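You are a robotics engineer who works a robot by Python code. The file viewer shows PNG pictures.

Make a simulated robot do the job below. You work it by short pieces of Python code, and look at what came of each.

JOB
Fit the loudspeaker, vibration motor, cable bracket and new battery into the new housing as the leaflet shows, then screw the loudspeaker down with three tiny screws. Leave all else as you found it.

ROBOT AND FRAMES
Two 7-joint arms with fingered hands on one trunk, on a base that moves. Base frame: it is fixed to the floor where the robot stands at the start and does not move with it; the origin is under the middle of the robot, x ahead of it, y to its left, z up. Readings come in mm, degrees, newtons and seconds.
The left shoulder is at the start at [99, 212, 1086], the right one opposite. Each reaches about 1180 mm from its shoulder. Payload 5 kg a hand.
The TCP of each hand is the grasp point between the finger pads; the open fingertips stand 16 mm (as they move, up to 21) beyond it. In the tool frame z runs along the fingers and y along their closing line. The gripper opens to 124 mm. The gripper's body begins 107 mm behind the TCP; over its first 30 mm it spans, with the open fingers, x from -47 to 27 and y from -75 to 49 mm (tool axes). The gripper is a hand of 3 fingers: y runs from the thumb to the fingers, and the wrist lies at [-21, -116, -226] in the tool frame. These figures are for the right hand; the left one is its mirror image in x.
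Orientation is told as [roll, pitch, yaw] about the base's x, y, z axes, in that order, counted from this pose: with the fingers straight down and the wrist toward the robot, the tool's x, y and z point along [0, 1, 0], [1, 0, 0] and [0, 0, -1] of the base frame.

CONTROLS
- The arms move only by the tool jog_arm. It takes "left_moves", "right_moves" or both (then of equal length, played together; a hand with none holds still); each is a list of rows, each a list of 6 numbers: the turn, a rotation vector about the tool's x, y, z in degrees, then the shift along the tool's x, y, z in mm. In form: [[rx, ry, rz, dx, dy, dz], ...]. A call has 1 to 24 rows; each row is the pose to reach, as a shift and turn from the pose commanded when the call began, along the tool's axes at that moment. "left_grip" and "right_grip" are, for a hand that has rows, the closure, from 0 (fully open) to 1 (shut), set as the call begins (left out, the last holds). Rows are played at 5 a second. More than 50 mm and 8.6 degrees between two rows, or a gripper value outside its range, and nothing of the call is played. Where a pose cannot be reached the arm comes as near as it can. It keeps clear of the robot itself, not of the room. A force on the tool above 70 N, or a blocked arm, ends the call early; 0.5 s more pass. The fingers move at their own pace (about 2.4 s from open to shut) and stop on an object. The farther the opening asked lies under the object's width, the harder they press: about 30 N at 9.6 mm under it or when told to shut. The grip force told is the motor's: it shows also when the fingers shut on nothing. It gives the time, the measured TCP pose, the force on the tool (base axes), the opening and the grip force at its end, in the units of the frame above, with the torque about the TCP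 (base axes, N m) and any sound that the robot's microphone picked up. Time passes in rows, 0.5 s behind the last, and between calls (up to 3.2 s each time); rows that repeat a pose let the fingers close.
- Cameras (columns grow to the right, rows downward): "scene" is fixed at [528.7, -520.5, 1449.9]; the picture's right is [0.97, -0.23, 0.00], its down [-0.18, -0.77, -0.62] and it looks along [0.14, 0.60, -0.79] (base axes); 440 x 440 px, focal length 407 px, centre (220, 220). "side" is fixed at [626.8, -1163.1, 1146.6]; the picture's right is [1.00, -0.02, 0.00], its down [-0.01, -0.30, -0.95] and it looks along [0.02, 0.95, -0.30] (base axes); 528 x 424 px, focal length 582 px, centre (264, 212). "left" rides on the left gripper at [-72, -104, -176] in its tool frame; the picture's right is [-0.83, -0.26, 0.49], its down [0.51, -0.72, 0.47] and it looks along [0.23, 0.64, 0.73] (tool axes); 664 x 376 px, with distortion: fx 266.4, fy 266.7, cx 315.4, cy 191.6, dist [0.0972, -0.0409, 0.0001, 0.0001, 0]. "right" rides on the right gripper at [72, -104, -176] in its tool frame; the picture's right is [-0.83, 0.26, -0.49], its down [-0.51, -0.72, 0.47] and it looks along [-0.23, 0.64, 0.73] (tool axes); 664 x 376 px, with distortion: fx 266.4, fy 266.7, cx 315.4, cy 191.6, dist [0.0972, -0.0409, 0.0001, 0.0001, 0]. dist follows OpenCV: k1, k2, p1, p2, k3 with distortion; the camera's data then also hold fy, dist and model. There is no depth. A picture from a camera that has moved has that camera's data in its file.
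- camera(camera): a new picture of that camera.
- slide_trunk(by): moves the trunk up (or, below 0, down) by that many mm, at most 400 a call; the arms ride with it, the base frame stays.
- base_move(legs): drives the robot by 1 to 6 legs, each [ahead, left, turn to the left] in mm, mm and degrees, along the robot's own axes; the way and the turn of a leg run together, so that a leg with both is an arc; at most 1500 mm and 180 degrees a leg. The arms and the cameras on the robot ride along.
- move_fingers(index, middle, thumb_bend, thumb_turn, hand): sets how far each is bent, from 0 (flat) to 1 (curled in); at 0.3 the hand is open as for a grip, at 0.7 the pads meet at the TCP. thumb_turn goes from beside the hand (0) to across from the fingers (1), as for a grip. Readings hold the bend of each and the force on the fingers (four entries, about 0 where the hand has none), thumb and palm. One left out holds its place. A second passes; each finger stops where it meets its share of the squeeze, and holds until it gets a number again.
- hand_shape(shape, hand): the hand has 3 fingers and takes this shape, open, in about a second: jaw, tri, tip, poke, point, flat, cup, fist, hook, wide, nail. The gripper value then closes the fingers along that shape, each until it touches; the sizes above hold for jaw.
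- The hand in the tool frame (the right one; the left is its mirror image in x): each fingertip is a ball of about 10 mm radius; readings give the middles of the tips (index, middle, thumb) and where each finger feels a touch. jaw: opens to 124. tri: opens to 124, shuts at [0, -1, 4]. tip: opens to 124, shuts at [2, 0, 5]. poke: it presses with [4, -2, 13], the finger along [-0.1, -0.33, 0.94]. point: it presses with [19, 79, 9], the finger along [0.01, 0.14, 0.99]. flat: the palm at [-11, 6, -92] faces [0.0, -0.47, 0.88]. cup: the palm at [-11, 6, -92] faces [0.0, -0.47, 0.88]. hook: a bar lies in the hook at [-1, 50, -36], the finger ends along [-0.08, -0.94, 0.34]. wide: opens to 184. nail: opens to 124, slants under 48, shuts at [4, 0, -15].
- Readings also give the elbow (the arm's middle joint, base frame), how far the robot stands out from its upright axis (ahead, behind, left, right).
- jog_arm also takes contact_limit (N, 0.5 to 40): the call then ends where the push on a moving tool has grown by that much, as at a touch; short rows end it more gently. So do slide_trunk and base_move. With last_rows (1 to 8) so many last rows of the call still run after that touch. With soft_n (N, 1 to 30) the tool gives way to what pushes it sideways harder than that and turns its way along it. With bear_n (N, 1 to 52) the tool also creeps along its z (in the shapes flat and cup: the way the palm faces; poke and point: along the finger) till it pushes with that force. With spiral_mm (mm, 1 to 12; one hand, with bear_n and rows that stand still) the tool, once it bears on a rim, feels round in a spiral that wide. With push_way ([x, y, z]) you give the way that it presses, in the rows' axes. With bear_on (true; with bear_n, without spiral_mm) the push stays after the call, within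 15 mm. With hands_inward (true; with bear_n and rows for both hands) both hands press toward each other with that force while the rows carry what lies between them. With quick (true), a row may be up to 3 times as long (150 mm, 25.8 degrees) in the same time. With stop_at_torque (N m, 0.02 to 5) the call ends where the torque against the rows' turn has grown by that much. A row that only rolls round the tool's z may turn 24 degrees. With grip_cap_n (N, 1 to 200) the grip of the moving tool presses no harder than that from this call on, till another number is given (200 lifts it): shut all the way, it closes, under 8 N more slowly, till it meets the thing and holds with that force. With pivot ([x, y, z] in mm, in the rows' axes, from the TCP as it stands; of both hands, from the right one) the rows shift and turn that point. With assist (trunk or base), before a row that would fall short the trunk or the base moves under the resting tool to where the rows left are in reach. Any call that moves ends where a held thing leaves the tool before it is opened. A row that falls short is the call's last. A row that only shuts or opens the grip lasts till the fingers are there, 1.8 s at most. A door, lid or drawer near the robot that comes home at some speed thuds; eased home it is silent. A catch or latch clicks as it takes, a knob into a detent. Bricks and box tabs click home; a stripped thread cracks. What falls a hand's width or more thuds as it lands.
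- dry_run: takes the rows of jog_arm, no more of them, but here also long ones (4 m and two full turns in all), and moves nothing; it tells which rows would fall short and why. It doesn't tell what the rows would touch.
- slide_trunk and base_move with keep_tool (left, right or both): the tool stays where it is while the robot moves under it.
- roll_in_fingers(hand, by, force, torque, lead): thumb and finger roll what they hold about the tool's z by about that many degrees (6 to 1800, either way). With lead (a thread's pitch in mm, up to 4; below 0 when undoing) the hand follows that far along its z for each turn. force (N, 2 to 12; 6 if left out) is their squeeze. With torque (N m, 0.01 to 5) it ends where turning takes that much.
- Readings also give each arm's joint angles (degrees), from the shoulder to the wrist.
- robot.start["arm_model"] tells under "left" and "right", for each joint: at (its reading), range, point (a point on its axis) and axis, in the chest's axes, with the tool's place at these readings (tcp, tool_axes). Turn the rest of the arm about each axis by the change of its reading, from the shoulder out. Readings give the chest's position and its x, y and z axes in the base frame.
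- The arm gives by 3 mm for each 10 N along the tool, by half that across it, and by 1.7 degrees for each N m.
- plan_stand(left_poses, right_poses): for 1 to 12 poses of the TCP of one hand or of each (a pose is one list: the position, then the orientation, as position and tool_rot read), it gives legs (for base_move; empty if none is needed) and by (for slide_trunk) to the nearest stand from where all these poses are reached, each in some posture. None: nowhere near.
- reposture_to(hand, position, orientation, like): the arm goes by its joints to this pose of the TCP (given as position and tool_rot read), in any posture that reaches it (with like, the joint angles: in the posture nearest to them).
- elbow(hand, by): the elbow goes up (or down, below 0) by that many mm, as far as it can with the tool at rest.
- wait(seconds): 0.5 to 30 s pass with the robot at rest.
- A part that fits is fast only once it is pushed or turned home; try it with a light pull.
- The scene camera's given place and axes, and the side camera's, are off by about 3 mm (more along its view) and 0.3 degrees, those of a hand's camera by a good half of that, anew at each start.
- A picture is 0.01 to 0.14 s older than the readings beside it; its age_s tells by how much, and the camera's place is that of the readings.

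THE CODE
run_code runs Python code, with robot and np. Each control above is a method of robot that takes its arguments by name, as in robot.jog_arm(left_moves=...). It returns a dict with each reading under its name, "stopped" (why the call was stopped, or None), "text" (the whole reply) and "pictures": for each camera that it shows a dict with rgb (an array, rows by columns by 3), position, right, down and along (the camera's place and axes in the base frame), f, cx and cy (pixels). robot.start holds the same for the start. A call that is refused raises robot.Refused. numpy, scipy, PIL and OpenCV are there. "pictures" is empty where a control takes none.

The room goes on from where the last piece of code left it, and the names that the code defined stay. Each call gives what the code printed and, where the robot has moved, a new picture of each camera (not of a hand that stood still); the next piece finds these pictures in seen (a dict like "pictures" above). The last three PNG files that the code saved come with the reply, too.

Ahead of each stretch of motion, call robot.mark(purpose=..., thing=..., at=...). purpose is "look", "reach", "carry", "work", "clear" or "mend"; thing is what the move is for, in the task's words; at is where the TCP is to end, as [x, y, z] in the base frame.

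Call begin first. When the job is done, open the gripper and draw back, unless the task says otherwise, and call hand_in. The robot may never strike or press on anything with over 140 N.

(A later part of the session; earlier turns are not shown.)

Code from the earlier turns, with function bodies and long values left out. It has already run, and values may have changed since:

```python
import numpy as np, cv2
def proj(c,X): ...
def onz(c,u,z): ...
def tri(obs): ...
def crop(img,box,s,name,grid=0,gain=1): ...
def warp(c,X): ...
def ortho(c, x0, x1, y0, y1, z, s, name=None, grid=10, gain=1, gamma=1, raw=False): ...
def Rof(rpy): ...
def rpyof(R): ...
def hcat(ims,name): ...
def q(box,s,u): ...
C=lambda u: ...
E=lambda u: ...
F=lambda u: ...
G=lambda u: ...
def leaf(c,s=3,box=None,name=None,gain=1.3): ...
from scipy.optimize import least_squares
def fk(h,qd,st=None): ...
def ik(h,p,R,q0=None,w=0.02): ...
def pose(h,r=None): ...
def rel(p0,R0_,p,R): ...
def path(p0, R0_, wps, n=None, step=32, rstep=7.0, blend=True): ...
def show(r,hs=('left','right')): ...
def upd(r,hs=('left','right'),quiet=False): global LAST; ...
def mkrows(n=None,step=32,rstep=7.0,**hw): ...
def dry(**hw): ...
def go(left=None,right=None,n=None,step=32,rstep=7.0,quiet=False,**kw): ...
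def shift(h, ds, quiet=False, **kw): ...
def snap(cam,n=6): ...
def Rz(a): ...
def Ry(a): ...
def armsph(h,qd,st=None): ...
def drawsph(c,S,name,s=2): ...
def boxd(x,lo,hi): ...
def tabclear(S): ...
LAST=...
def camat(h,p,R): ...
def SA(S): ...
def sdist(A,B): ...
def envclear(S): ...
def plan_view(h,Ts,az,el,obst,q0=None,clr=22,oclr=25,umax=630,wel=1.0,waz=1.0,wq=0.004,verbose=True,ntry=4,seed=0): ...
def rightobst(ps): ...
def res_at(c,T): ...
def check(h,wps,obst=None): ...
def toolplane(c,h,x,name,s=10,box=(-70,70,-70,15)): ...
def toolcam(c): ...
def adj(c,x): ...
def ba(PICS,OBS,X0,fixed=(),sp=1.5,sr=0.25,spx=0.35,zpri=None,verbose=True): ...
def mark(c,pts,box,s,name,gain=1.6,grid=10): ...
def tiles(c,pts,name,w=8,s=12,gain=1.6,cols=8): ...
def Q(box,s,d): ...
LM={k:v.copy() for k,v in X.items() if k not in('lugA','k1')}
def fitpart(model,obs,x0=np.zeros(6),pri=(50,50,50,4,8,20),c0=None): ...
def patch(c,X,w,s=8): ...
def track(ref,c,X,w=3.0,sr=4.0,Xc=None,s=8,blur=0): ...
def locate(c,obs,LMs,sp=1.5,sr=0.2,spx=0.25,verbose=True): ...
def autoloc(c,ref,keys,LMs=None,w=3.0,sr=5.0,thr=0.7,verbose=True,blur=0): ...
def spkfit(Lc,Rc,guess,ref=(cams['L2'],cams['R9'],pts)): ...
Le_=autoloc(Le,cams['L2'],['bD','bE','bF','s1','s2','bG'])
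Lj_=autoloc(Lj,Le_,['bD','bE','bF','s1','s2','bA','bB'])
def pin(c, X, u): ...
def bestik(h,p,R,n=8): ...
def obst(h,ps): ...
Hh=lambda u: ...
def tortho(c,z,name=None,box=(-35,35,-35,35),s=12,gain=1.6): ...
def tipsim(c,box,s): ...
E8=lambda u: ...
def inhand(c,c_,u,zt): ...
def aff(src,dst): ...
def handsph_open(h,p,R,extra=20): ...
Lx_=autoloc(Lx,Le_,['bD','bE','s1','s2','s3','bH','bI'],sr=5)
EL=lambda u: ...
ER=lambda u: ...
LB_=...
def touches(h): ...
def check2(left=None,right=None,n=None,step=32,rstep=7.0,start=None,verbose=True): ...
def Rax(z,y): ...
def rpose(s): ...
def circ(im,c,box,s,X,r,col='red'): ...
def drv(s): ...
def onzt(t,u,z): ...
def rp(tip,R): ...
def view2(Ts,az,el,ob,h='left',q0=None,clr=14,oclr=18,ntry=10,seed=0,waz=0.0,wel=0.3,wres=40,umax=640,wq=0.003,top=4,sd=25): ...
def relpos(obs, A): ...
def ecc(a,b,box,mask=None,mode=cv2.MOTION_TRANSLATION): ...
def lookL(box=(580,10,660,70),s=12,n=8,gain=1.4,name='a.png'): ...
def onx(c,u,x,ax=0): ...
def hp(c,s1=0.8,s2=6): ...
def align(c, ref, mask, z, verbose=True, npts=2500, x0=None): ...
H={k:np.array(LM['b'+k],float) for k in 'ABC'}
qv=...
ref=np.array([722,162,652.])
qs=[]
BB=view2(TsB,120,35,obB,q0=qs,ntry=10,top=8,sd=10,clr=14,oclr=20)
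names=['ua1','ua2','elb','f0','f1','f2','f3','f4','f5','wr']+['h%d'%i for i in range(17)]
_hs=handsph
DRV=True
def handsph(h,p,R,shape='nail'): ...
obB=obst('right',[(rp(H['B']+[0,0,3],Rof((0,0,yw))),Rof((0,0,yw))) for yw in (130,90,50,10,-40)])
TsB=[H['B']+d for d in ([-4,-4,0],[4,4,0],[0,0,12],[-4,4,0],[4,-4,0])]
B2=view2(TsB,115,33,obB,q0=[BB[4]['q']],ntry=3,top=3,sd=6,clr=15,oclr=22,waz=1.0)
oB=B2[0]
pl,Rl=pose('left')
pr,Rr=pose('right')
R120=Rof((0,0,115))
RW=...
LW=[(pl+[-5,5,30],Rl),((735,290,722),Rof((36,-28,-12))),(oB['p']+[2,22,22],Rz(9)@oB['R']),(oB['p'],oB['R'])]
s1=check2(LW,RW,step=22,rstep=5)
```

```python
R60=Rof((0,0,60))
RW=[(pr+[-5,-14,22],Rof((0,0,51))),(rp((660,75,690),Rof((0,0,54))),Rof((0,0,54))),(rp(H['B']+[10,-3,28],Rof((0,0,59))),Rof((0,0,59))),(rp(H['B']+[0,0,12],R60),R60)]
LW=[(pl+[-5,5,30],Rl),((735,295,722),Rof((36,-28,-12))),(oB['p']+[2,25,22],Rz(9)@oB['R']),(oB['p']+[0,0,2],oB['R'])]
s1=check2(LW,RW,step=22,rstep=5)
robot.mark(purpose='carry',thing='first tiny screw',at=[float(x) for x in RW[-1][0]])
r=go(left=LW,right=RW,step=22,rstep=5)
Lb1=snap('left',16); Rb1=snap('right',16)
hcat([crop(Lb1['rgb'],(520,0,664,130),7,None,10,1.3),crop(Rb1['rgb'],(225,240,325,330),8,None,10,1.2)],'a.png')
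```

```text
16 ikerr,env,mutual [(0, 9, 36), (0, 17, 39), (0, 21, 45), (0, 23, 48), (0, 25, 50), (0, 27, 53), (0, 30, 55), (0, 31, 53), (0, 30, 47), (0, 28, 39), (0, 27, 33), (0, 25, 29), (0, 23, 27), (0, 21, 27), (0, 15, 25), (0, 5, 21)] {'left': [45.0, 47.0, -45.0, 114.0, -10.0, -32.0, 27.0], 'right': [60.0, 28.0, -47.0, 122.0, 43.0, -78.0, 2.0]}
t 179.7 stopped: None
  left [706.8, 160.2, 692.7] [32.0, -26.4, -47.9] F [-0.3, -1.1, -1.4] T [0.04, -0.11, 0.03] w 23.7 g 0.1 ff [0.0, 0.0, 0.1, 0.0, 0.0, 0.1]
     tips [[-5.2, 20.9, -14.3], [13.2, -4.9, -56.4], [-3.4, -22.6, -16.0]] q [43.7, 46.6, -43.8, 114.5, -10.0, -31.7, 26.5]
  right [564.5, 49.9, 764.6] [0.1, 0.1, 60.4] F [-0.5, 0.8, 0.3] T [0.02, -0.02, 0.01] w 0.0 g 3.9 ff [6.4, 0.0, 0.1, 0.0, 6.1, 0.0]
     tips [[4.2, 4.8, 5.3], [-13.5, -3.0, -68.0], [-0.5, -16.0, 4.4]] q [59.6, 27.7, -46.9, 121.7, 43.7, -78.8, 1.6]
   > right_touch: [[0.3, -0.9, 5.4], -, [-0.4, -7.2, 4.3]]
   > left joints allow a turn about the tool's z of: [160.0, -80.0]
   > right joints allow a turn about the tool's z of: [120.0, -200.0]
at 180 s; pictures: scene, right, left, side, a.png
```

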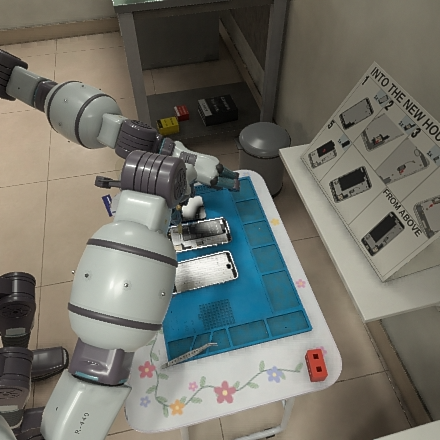

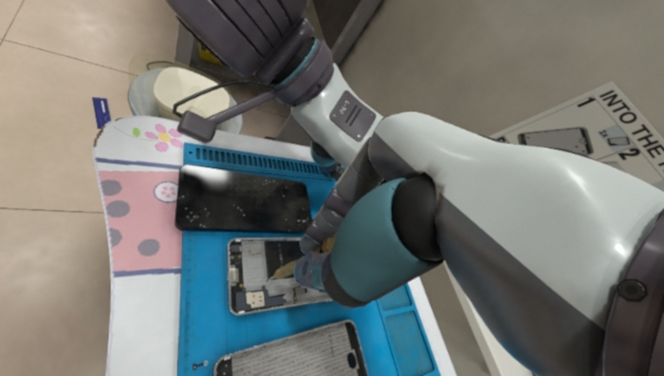

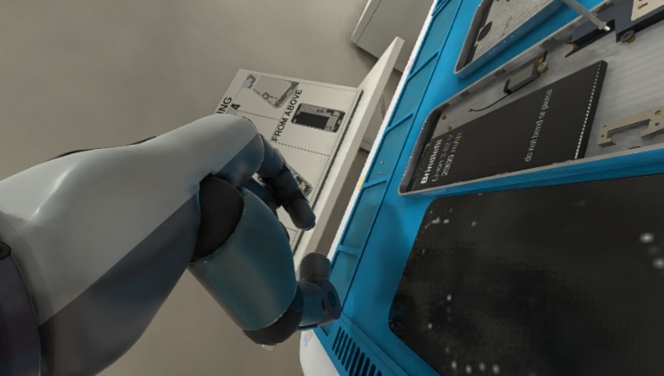

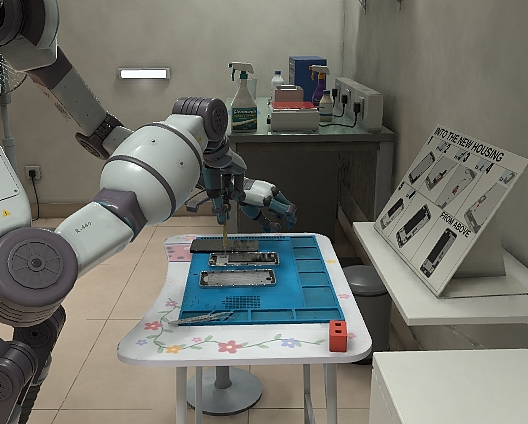

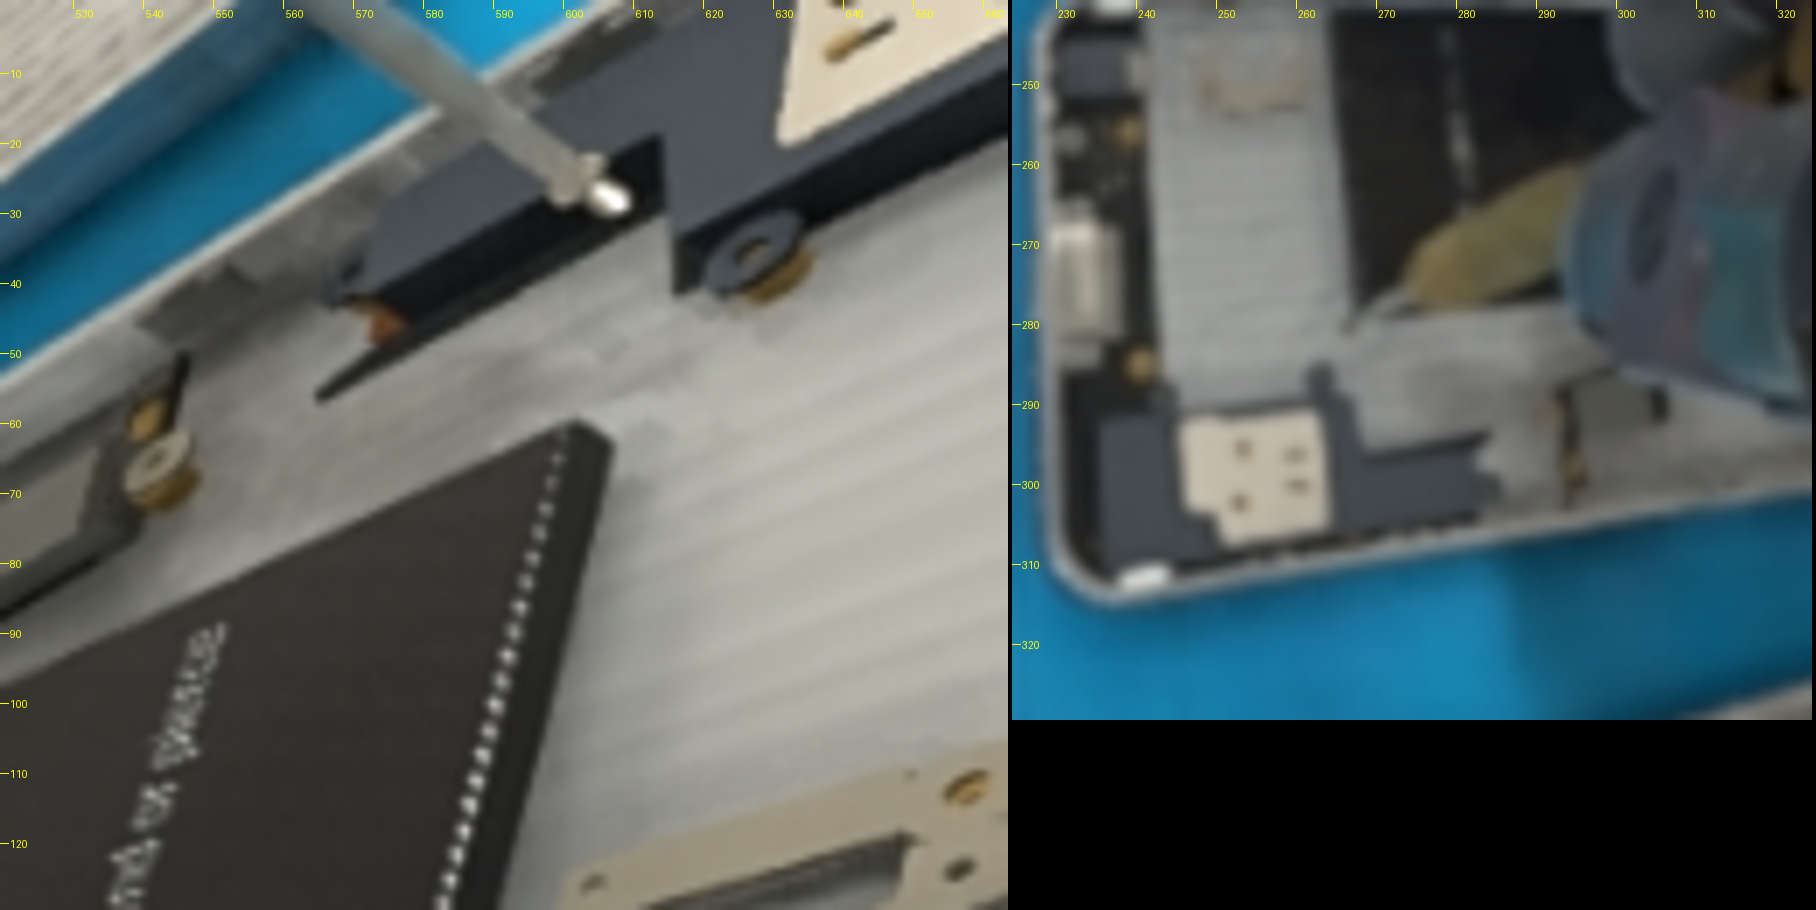

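```python
hcat([crop(Lb1['rgb'],(590,10,645,50),18,None,5,1.5),crop(Rb1['rgb'],(252,268,282,296),25,None,5,1.4)],'a.png')
print(proj(Lb1,H['B']+[0,0,0.5]),proj(Rb1,H['B']+[0,0,0.5]))
```

```text
[626.35  35.36] [264.35 283.95]
at 180 s; pictures: a.png
```

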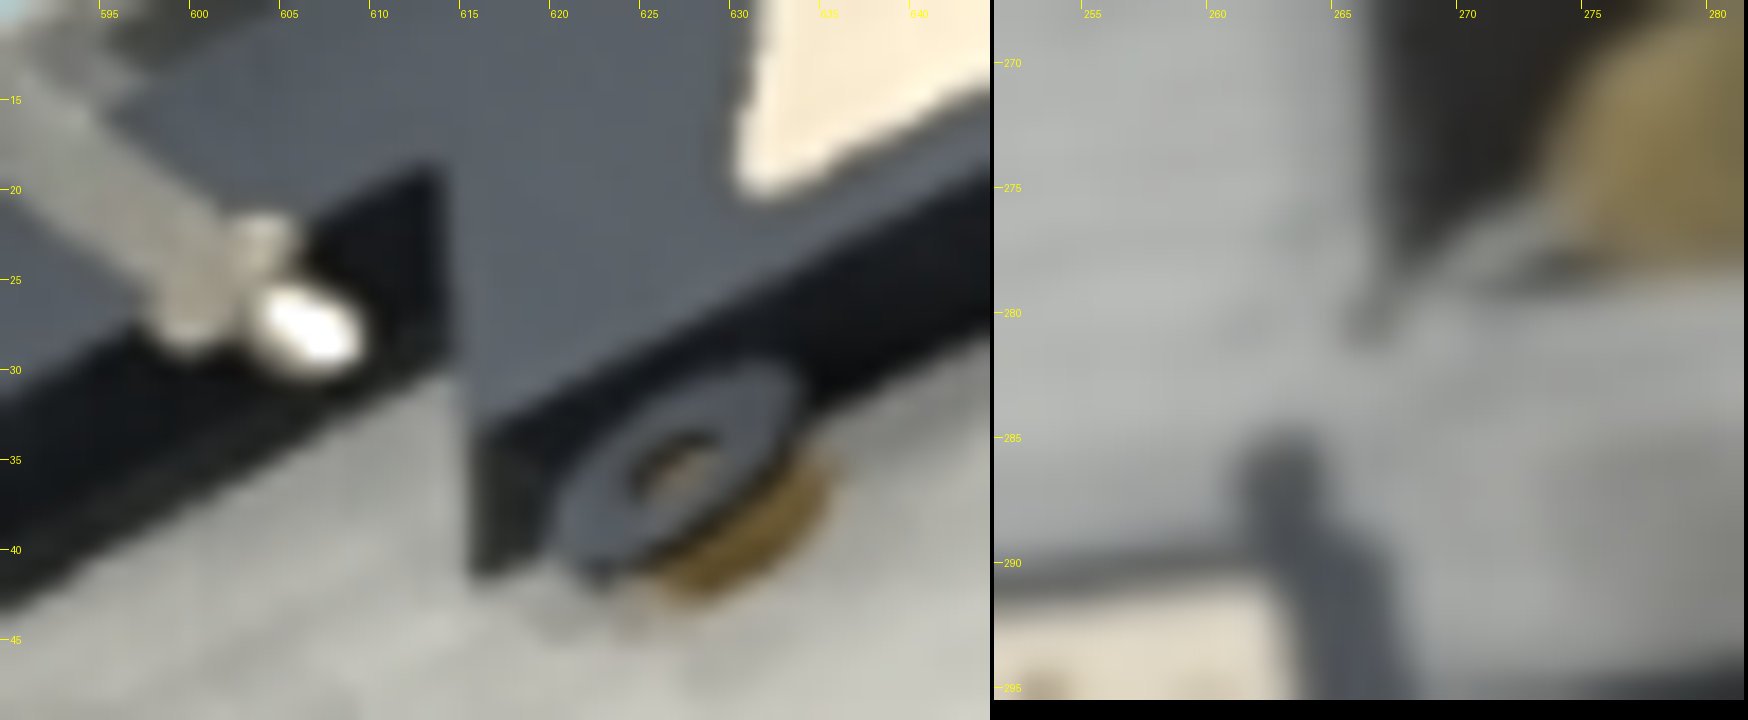

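```python
HB=H['B']+[0,0,0.5]
d1,e=relpos([(Lb1,(627.1,35.5),(601.9,24.9)),(Rb1,(262.8,286.6),(266.6,280.2))],HB); print('head',d1,e)
d2,e=relpos([(Lb1,(627.1,35.5),(607.8,28.7)),(Rb1,(262.8,286.6),(265.9,280.6))],HB); print('end',d2,e)
for ax in np.eye(3): print(proj(Lb1,HB+ax)-proj(Lb1,HB),proj(Rb1,HB+ax)-proj(Rb1,HB))
```

```text
head [-0.01  3.78 12.31] [array([-0.01, -0.02]), array([ 0.  , -0.02])]
end [-0.03  3.88  9.73] [array([-0.84,  0.3 ]), array([-0.2 ,  0.06])]
[-3.26  1.61] [ 0.88 -0.1 ]
[-0.4   2.09] [-0.08 -0.97]
[-1.85 -1.49] [ 0.33 -0.21]
at 180 s; pictures: none, as the robot has not moved
```

```python
r=shift('right',[(0,-1.5,-3),(0,-2.8,-6),(0,-3.3,-8)])
def lookB(bl=(600,12,650,50),br=(252,268,282,296),n=16,sl=20,name='a.png',gl=1.5,gr=1.4):
    L=snap('left',n); R_=snap('right',n)
    hcat([crop(L['rgb'],bl,sl,None,5,gl),crop(R_['rgb'],br,25,None,5,gr)],name); return L,R_
Lb2,Rb2=lookB(); show(LAST,('left',))
```

```text
t 181.0 stopped: None
  right [566.1, 46.1, 754.3] [-0.2, 0.0, 60.3] F [-0.5, -0.1, -0.1] T [-0.02, -0.06, 0.0] w 0.0 g 4.5 ff [6.4, 0.0, 0.1, 0.1, 6.2, 0.1]
     tips [[4.2, 4.8, 5.3], [-13.5, -3.0, -68.0], [-0.5, -16.0, 4.4]] q [58.8, 28.3, -47.1, 121.5, 43.1, -77.8, 0.9]
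   > right_touch: [[0.7, -1.6, 5.1], -, [-1.1, -7.2, 3.4]]
   > right joints allow a turn about the tool's z of: [120.0, -200.0]
t 181.0 stopped: None
  left [706.8, 160.2, 692.6] [32.1, -26.3, -47.8] F [0.3, 0.2, -0.2] T [0.03, -0.02, 0.02] w 23.7 g 0.1 ff [0.0, 0.1, 0.0, 0.1, 0.1, 0.1]
     tips [[-5.2, 20.9, -14.3], [13.2, -4.9, -56.4], [-3.4, -22.6, -16.0]] q [43.7, 46.6, -43.7, 114.5, -10.1, -31.7, 26.5]
   > right_touch: [[0.7, -1.6, 5.1], -, [-1.1, -7.2, 3.4]]
   > right joints allow a turn about the tool's z of: [120.0, -200.0]
at 181 s; pictures: scene, right, side, a.png
```

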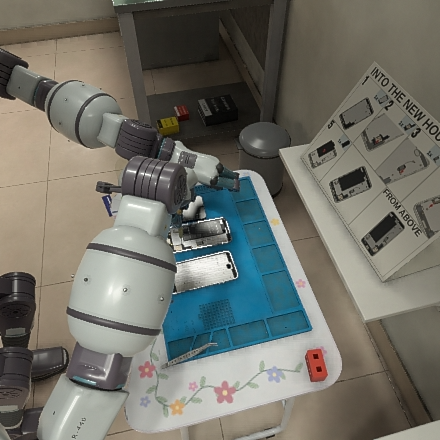

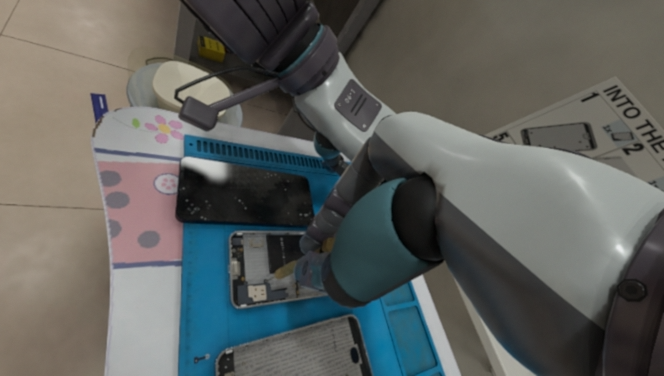

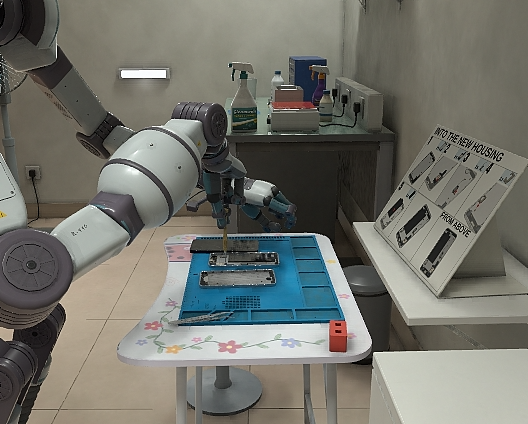

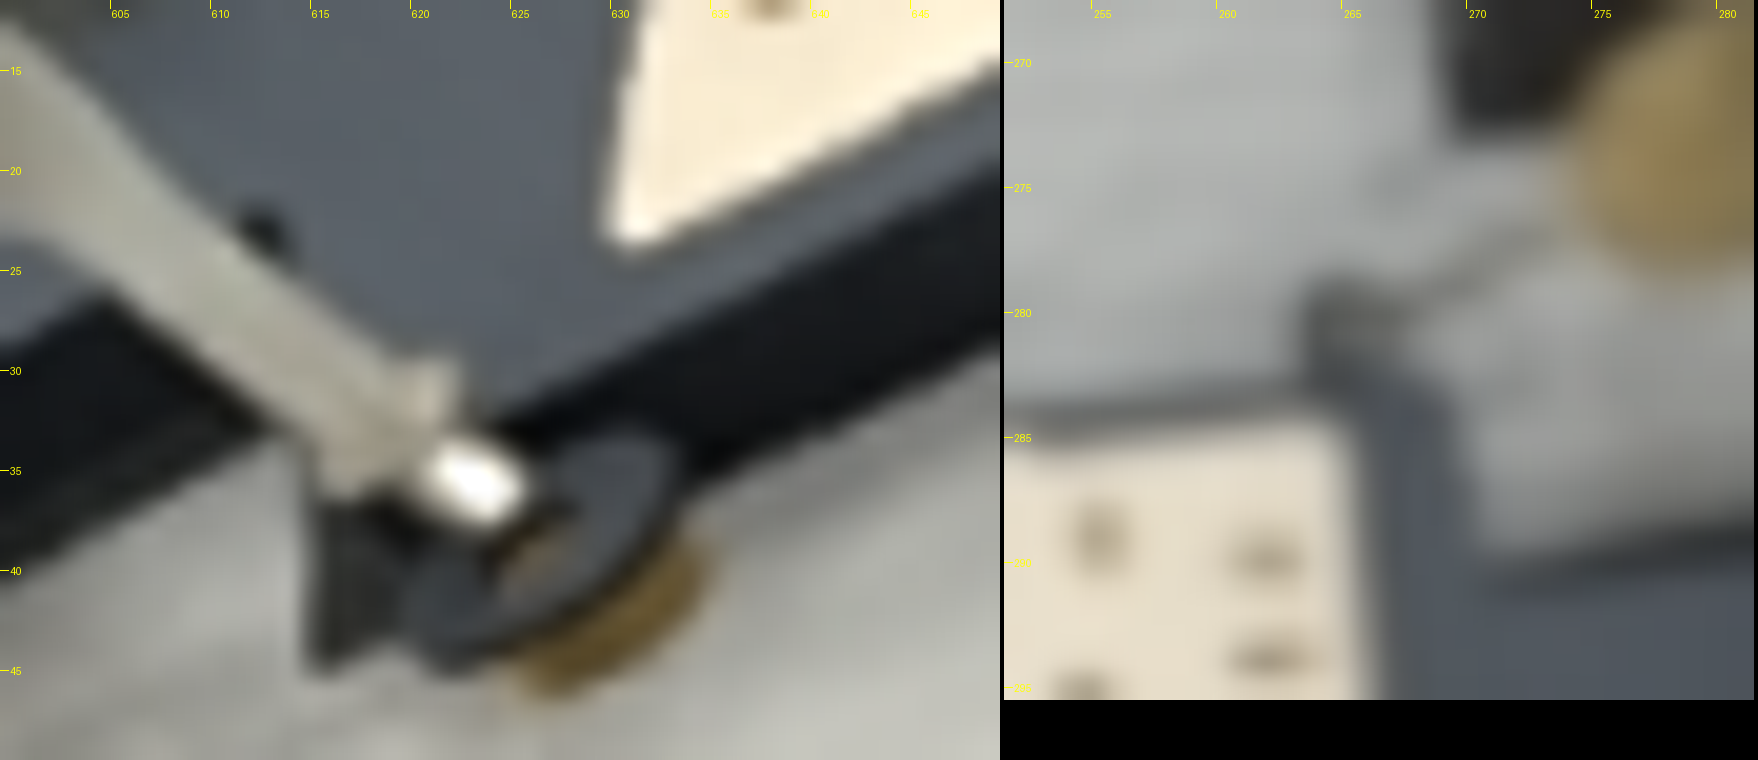

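```python
def holepx(c,ref,X,uref,box,Xf):
    # track a patch (box in ref) whose middle is at 3D point Xf; predict the hole's pixel in c
    r0=pin(ref,X,uref)
    uc=np.array([(box[0]+box[2]-1)/2,(box[1]+box[3]-1)/2]); Xm=onz(r0,uc,Xf)
    c0=dict(c); c0['position']=np.array(c['position'])+(r0['position']-np.array(ref['position']))
    # warp ref into c's predicted view via plane z=Xf
    g=np.stack(np.meshgrid(np.arange(box[0],box[2]),np.arange(box[1],box[3])),-1).reshape(-1,2)
    G=np.array([onz(r0,u,Xf) for u in g]); from scipy.ndimage import map_coordinates as mc
    A_=cv2.GaussianBlur(np.asarray(ref['rgb'],np.float32).mean(2),(0,0),0.7); B_=cv2.GaussianBlur(np.asarray(c['rgb'],np.float32).mean(2),(0,0),0.7)
    a=A_[g[:,1],g[:,0]]; a=(a-a.mean())/a.std(); U=proj(c0,G)
    def f(x):
        b=mc(B_,[U[:,1]+x[1],U[:,0]+x[0]],order=3,mode='nearest',prefilter=False); return (b-b.mean())/b.std()-a
    best=min(((np.sum(f((i,j))**2),i,j) for i in range(-8,9) for j in range(-8,9)))
    s=least_squares(f,np.array(best[1:],float),diff_step=None,jac='3-point',loss='soft_l1',f_scale=0.3)
    c1=pin(c0,Xm,proj(c0,Xm)+s.x); return proj(c1,X),round(float(np.sqrt(np.mean(s.fun**2))),3)
uL,eL=holepx(Lb2,Lb1,HB,(627.1,35.5),(624,10,645,46),652.5); uR,eR=holepx(Rb2,Rb1,HB,(262.8,286.6),(242,289,268,310),653.7); print(uL,eL,uR,eR)
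print('head',relpos([(Lb2,uL,(618.7,32.8)),(Rb2,uR,(266.6,280.2))],HB))
print('end',relpos([(Lb2,uL,(624.2,36.6)),(Rb2,uR,(265.9,280.6))],HB))
```

```text
[626.64  38.85] 0.25 [264.8 280.2] 0.081
head (array([ 0.57, -0.86,  3.5 ]), [array([-0.03, -0.03]), array([-0.01, -0.02])])
end (array([ 0.58, -0.75,  0.91]), [array([-0.82,  0.24]), array([-0.2 ,  0.06])])
at 181 s; pictures: none, as the robot has not moved
```

```python
r=shift('right',[(-0.55,0.8,-0.1)])
Lb3,Rb3=lookB()
uL,eL=holepx(Lb3,Lb1,HB,(627.1,35.5),(624,10,645,46),652.5); uR,eR=holepx(Rb3,Rb1,HB,(262.9,286.5),(242,289,268,310),653.7); print(uL,eL,uR,eR)
sh=ecc(Lb2,Lb3,(606,22,626,38)); print(sh)
print('head',relpos([(Lb3,uL,np.array((618.7,32.8))+sh[0]),(Rb3,uR,(266.6,280.2))],HB))
```

```text
t 181.5 stopped: None
  right [564.2, 46.2, 755.9] [-0.3, 0.0, 60.3] F [0.0, -0.4, -0.2] T [0.04, 0.03, -0.03] w 0.0 g 4.8 ff [6.4, 0.0, 0.0, 0.0, 6.2, 0.0]
     tips [[4.2, 4.8, 5.3], [-13.5, -3.0, -68.0], [-0.5, -16.0, 4.4]] q [58.8, 28.2, -47.1, 121.6, 43.0, -77.9, 1.1]
   > right_touch: [[-0.4, -0.4, 4.8], -, [-0.6, -6.9, 3.3]]
   > right joints allow a turn about the tool's z of: [120.0, -210.0]
[626.39  39.04] 0.272 [265.4  281.05] 0.097
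(array([ 0.27, -0.05]), 0.994)
head (array([-0.15, -0.03,  4.1 ]), [array([ 0.28, -0.13]), array([ 0.11, -0.04])])
at 181 s; pictures: scene, side, a.png
```

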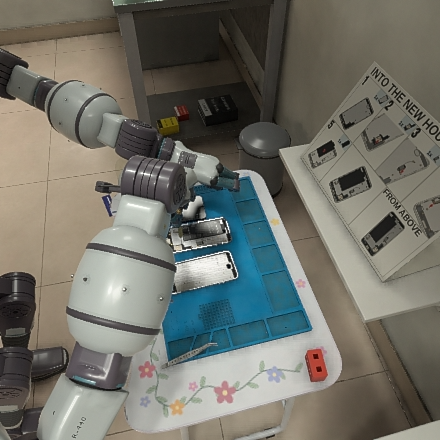

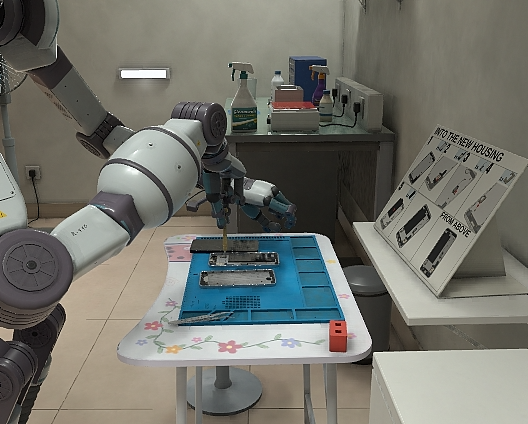

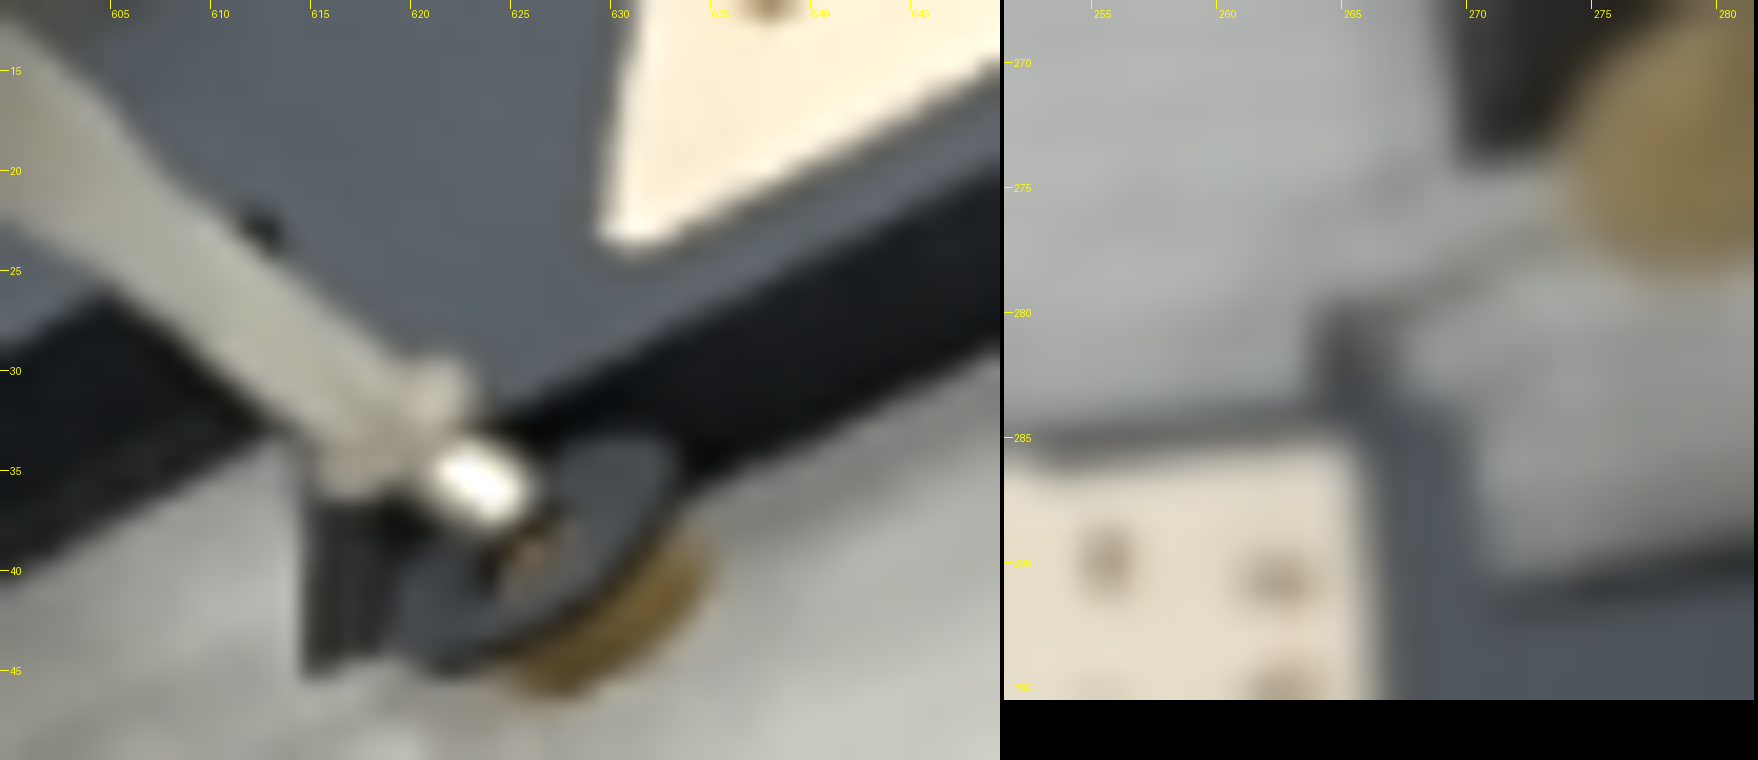

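```python
r=shift('right',[(0.1,0,-0.6),(0.1,0,-1.2),(0.1,0,-1.8),(0.1,0,-2.4),(0.1,0,-3.0),(0.1,0,-3.6)],contact_limit=1.5)
Lb4,Rb4=lookB()
def meas(L,R_,uh=None,verbose=True):
    uL,eL=holepx(L,Lb1,HB,(627.1,35.5),(624,10,645,30),653.7); uR,eR=holepx(R_,Rb1,HB,(262.9,286.5),(242,289,268,310),653.7)
    print('hole px',uL,eL,uR,eR)
    if uh is not None: print('head',relpos([(L,uL,uh),(R_,uR,(266.6,280.2))],HB))
    return uL,uR
meas(Lb4,Rb4); meas(Lb3,Rb3)
```

```text
t 183.1 stopped: stopped in row 6 (right hand): the force on the tool changed by as much as was asked; the commanded pose now lies on the row's line, as far along as the tool got
  right [563.9, 47.5, 753.6] [-0.3, 0.0, 60.3] F [0.0, 0.3, 0.2] T [0.0, -0.02, -0.01] w 0.0 g 5.2 ff [6.9, 0.0, 0.0, 0.1, 6.6, 0.0]
     tips [[4.2, 4.8, 5.3], [-13.5, -3.0, -68.0], [0.1, -16.1, 3.4]] q [58.7, 28.2, -47.2, 121.5, 42.9, -77.7, 1.0]
   > right_touch: [[-0.1, -1.3, 5.0], -, [-0.8, -7.4, 3.3]]
   > right joints allow a turn about the tool's z of: [120.0, -200.0]
   > stopped in row 6 (right hand): the force on the tool changed by as much as was asked; the commanded pose now lies on the row's line, as far along as the tool got
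hole px [626.35  39.49] 0.108 [266.21 281.05] 0.097
hole px [626.24  39.09] 0.075 [265.4  281.05] 0.097
at 183 s; pictures: scene, side, a.png
```

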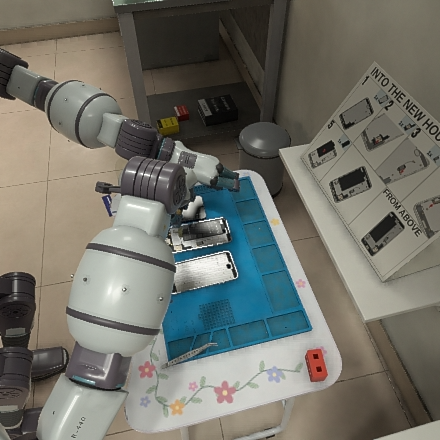

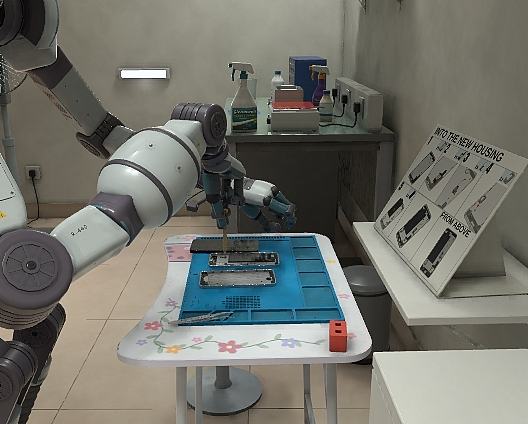

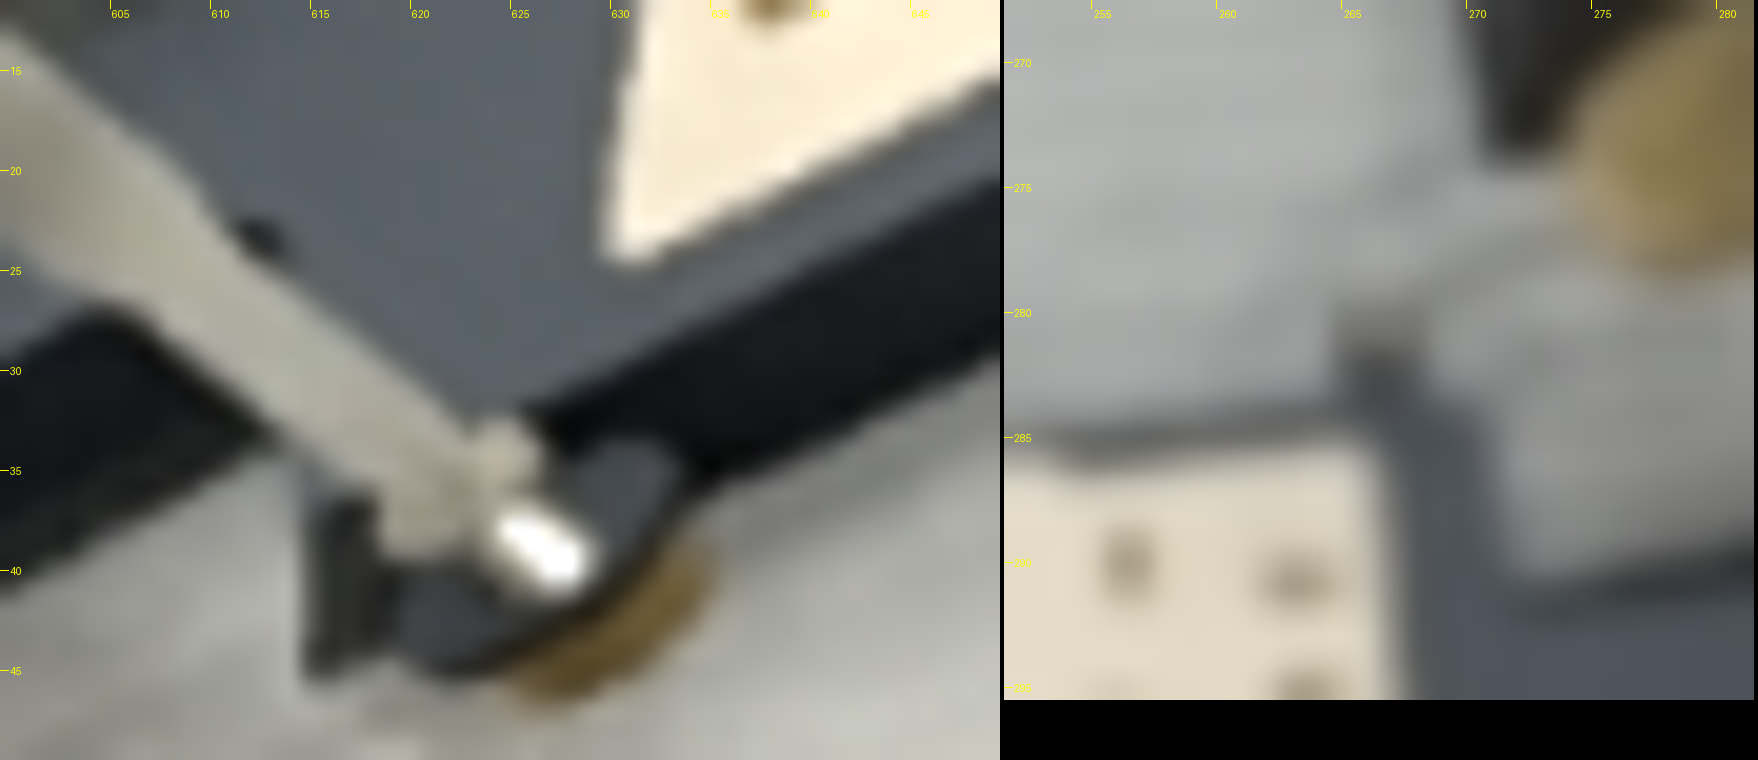

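```python
cx,cy=0.5,-0.55
r=shift('right',[(0.2,-0.2,1.2),(cx,cy,2.2),(cx,cy,1.4),(cx,cy,0.7),(cx,cy,0.1),(cx,cy,-0.5),(cx,cy,-1.1),(cx,cy,-1.7),(cx,cy,-2.3)],contact_limit=1.5)
Lb5,Rb5=lookB(); meas(Lb5,Rb5)
```

```text
t 185.5 stopped: stopped in row 8 (right hand): the force on the tool changed by as much as was asked; the commanded pose now lies on the row's line, as far along as the tool got
  right [565.5, 46.3, 752.8] [-0.3, 0.0, 60.3] F [0.3, 0.4, 0.1] T [-0.02, -0.01, 0.0] w 0.0 g 4.9 ff [6.4, 0.1, 0.1, 0.1, 6.0, 0.0]
     tips [[4.2, 4.8, 5.3], [-13.5, -3.0, -68.0], [0.9, -15.9, 3.5]] q [58.7, 28.3, -47.1, 121.4, 43.0, -77.6, 0.9]
   > right_touch: [[-0.1, -1.6, 4.9], -, [-0.8, -8.0, 4.4]]
   > right joints allow a turn about the tool's z of: [120.0, -200.0]
   > stopped in row 8 (right hand): the force on the tool changed by as much as was asked; the commanded pose now lies on the row's line, as far along as the tool got
hole px [626.61  39.1 ] 0.18 [265.27 279.77] 0.084
at 185 s; pictures: scene, side, a.png
```

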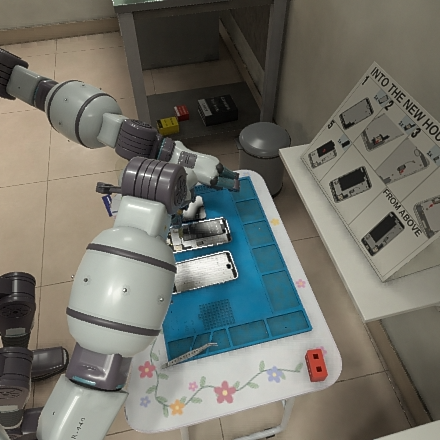

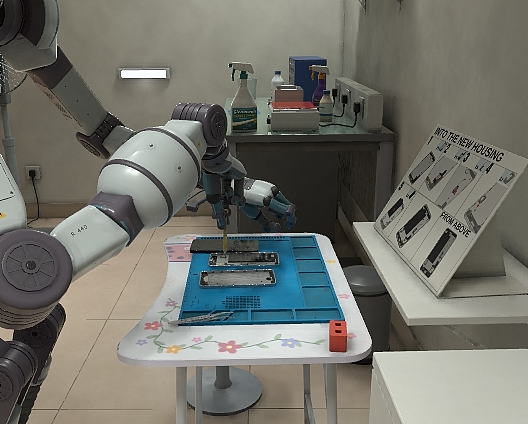

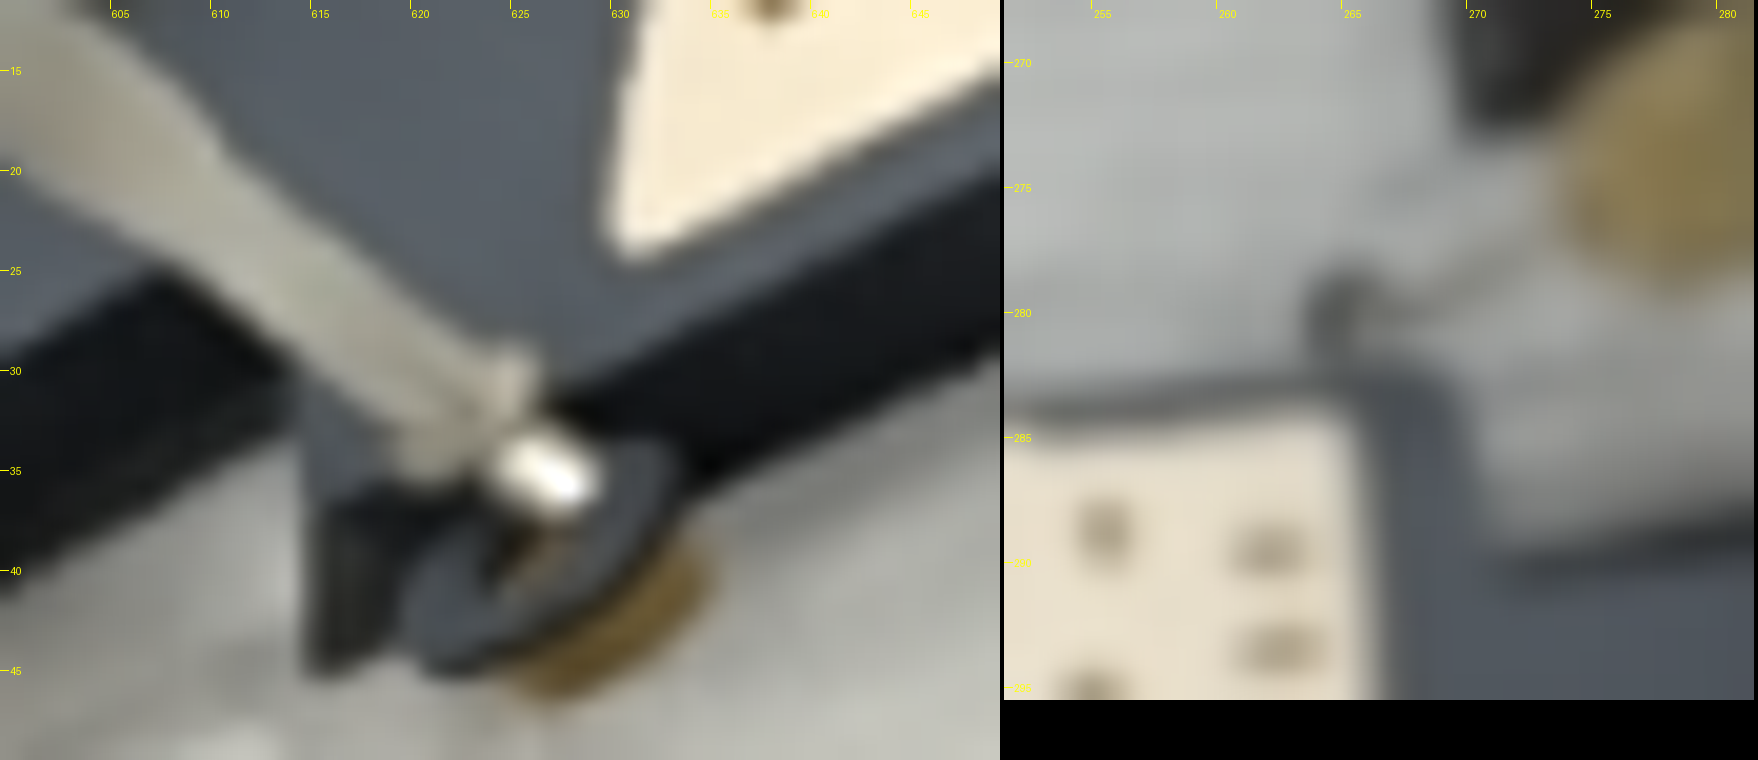

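```python
def endpx(L,ref=None,box=(620,31,629,40),u0=(624.2,36.6)):
    # bright shank blob centre
    g=np.asarray(L['rgb'],np.float32).min(2); return g
def blob(L,u,w=6):
    g=cv2.GaussianBlur(np.asarray(L['rgb'],np.float32).min(2),(0,0),0.8); x0,y0=int(round(u[0]))-w,int(round(u[1]))-w
    s=g[y0:y0+2*w+1,x0:x0+2*w+1]; i,j=np.unravel_index(s.argmax(),s.shape)
    yy,xx=np.mgrid[0:2*w+1,0:2*w+1]; m=np.clip(s-0.6*s.max(),0,None)*(np.hypot(yy-i,xx-j)<4)
    return np.array([x0+(m*xx).sum()/m.sum(),y0+(m*yy).sum()/m.sum()]),float(s.max())
for L,u in ((Lb1,(607,28)),(Lb2,(623,35)),(Lb3,(623,35)),(Lb4,(626,38)),(Lb5,(627,35))): print(blob(L,u,4))
r=shift('right',[(0.1,0.45,0.1),(0.15,0.85,0.1)])
Lb6,Rb6=lookB(); meas(Lb6,Rb6); print(blob(Lb6,(626,37),4))
```

```text
(array([606.72,  27.74]), 179.82882690429688)
(array([623.02,  35.46]), 150.43328857421875)
(array([623.21,  35.44]), 146.64358520507812)
(array([626.6 ,  38.84]), 165.69882202148438)
(array([626.81,  34.99]), 141.77903747558594)
t 185.9 stopped: None
  right [566.8, 46.5, 754.1] [-0.3, 0.0, 60.3] F [-0.5, -0.5, 0.2] T [-0.03, 0.02, -0.01] w 0.0 g 4.7 ff [6.4, 0.1, 0.1, 0.1, 6.1, 0.0]
     tips [[4.2, 4.8, 5.3], [-13.5, -3.0, -68.0], [0.9, -15.9, 3.5]] q [58.8, 28.2, -47.2, 121.3, 43.0, -77.6, 0.9]
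   > right_touch: [[-0.2, -1.1, 4.8], -, [-1.0, -7.9, 4.0]]
   > right joints allow a turn about the tool's z of: [120.0, -200.0]
hole px [626.79  39.4 ] 0.1 [265.23 280.8 ] 0.099
(array([623.37,  34.31]), 95.15653228759766)
at 186 s; pictures: scene, side, a.png
```

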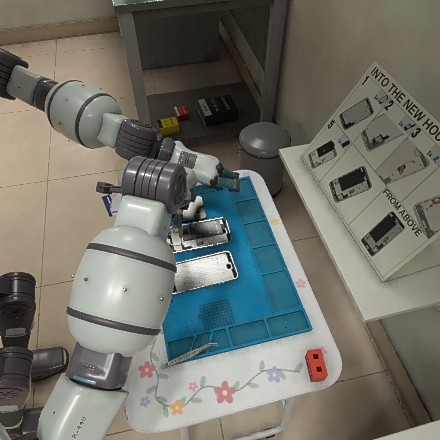

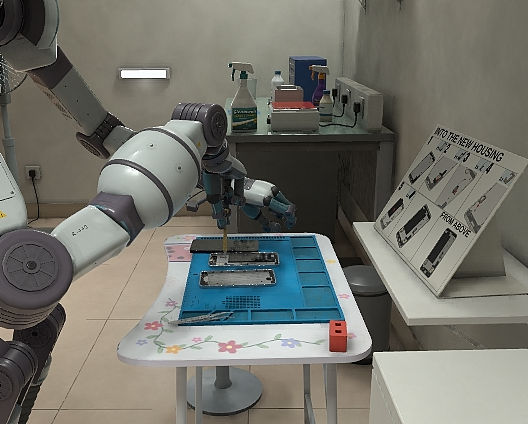

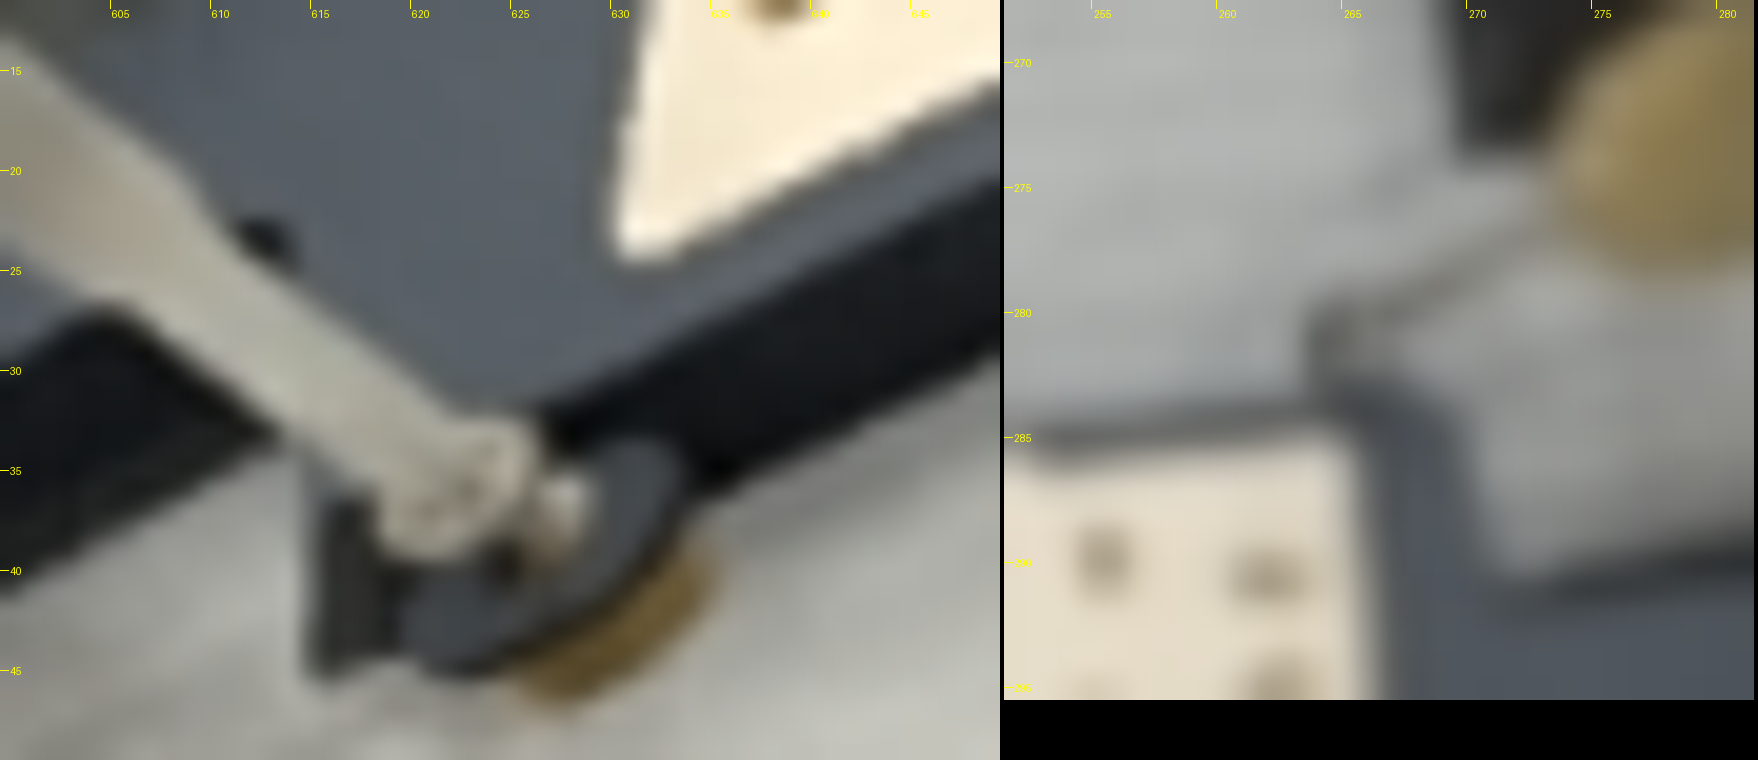

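```python
r=shift('right',[(0,0,0.35)])
Lb7,Rb7=lookB(); meas(Lb7,Rb7); print(blob(Lb7,(626,37),3))
```

```text
t 186.5 stopped: None
  right [566.8, 46.4, 754.1] [-0.3, 0.0, 60.3] F [-0.7, -1.6, -0.5] T [0.01, -0.01, 0.03] w 0.0 g 4.4 ff [6.3, 0.0, 0.1, 0.0, 5.9, 0.0]
     tips [[4.2, 4.8, 5.3], [-13.5, -3.0, -68.0], [0.9, -15.9, 3.5]] q [58.8, 28.2, -47.2, 121.3, 43.0, -77.6, 0.9]
   > right_touch: [[0.7, -1.0, 5.3], -, [-0.3, -8.3, 2.4]]
   > right joints allow a turn about the tool's z of: [120.0, -200.0]
hole px [626.72  39.33] 0.095 [265.16 280.79] 0.098
(array([624.24,  35.21]), 91.50955200195312)
at 187 s; pictures: scene, side, a.png
```

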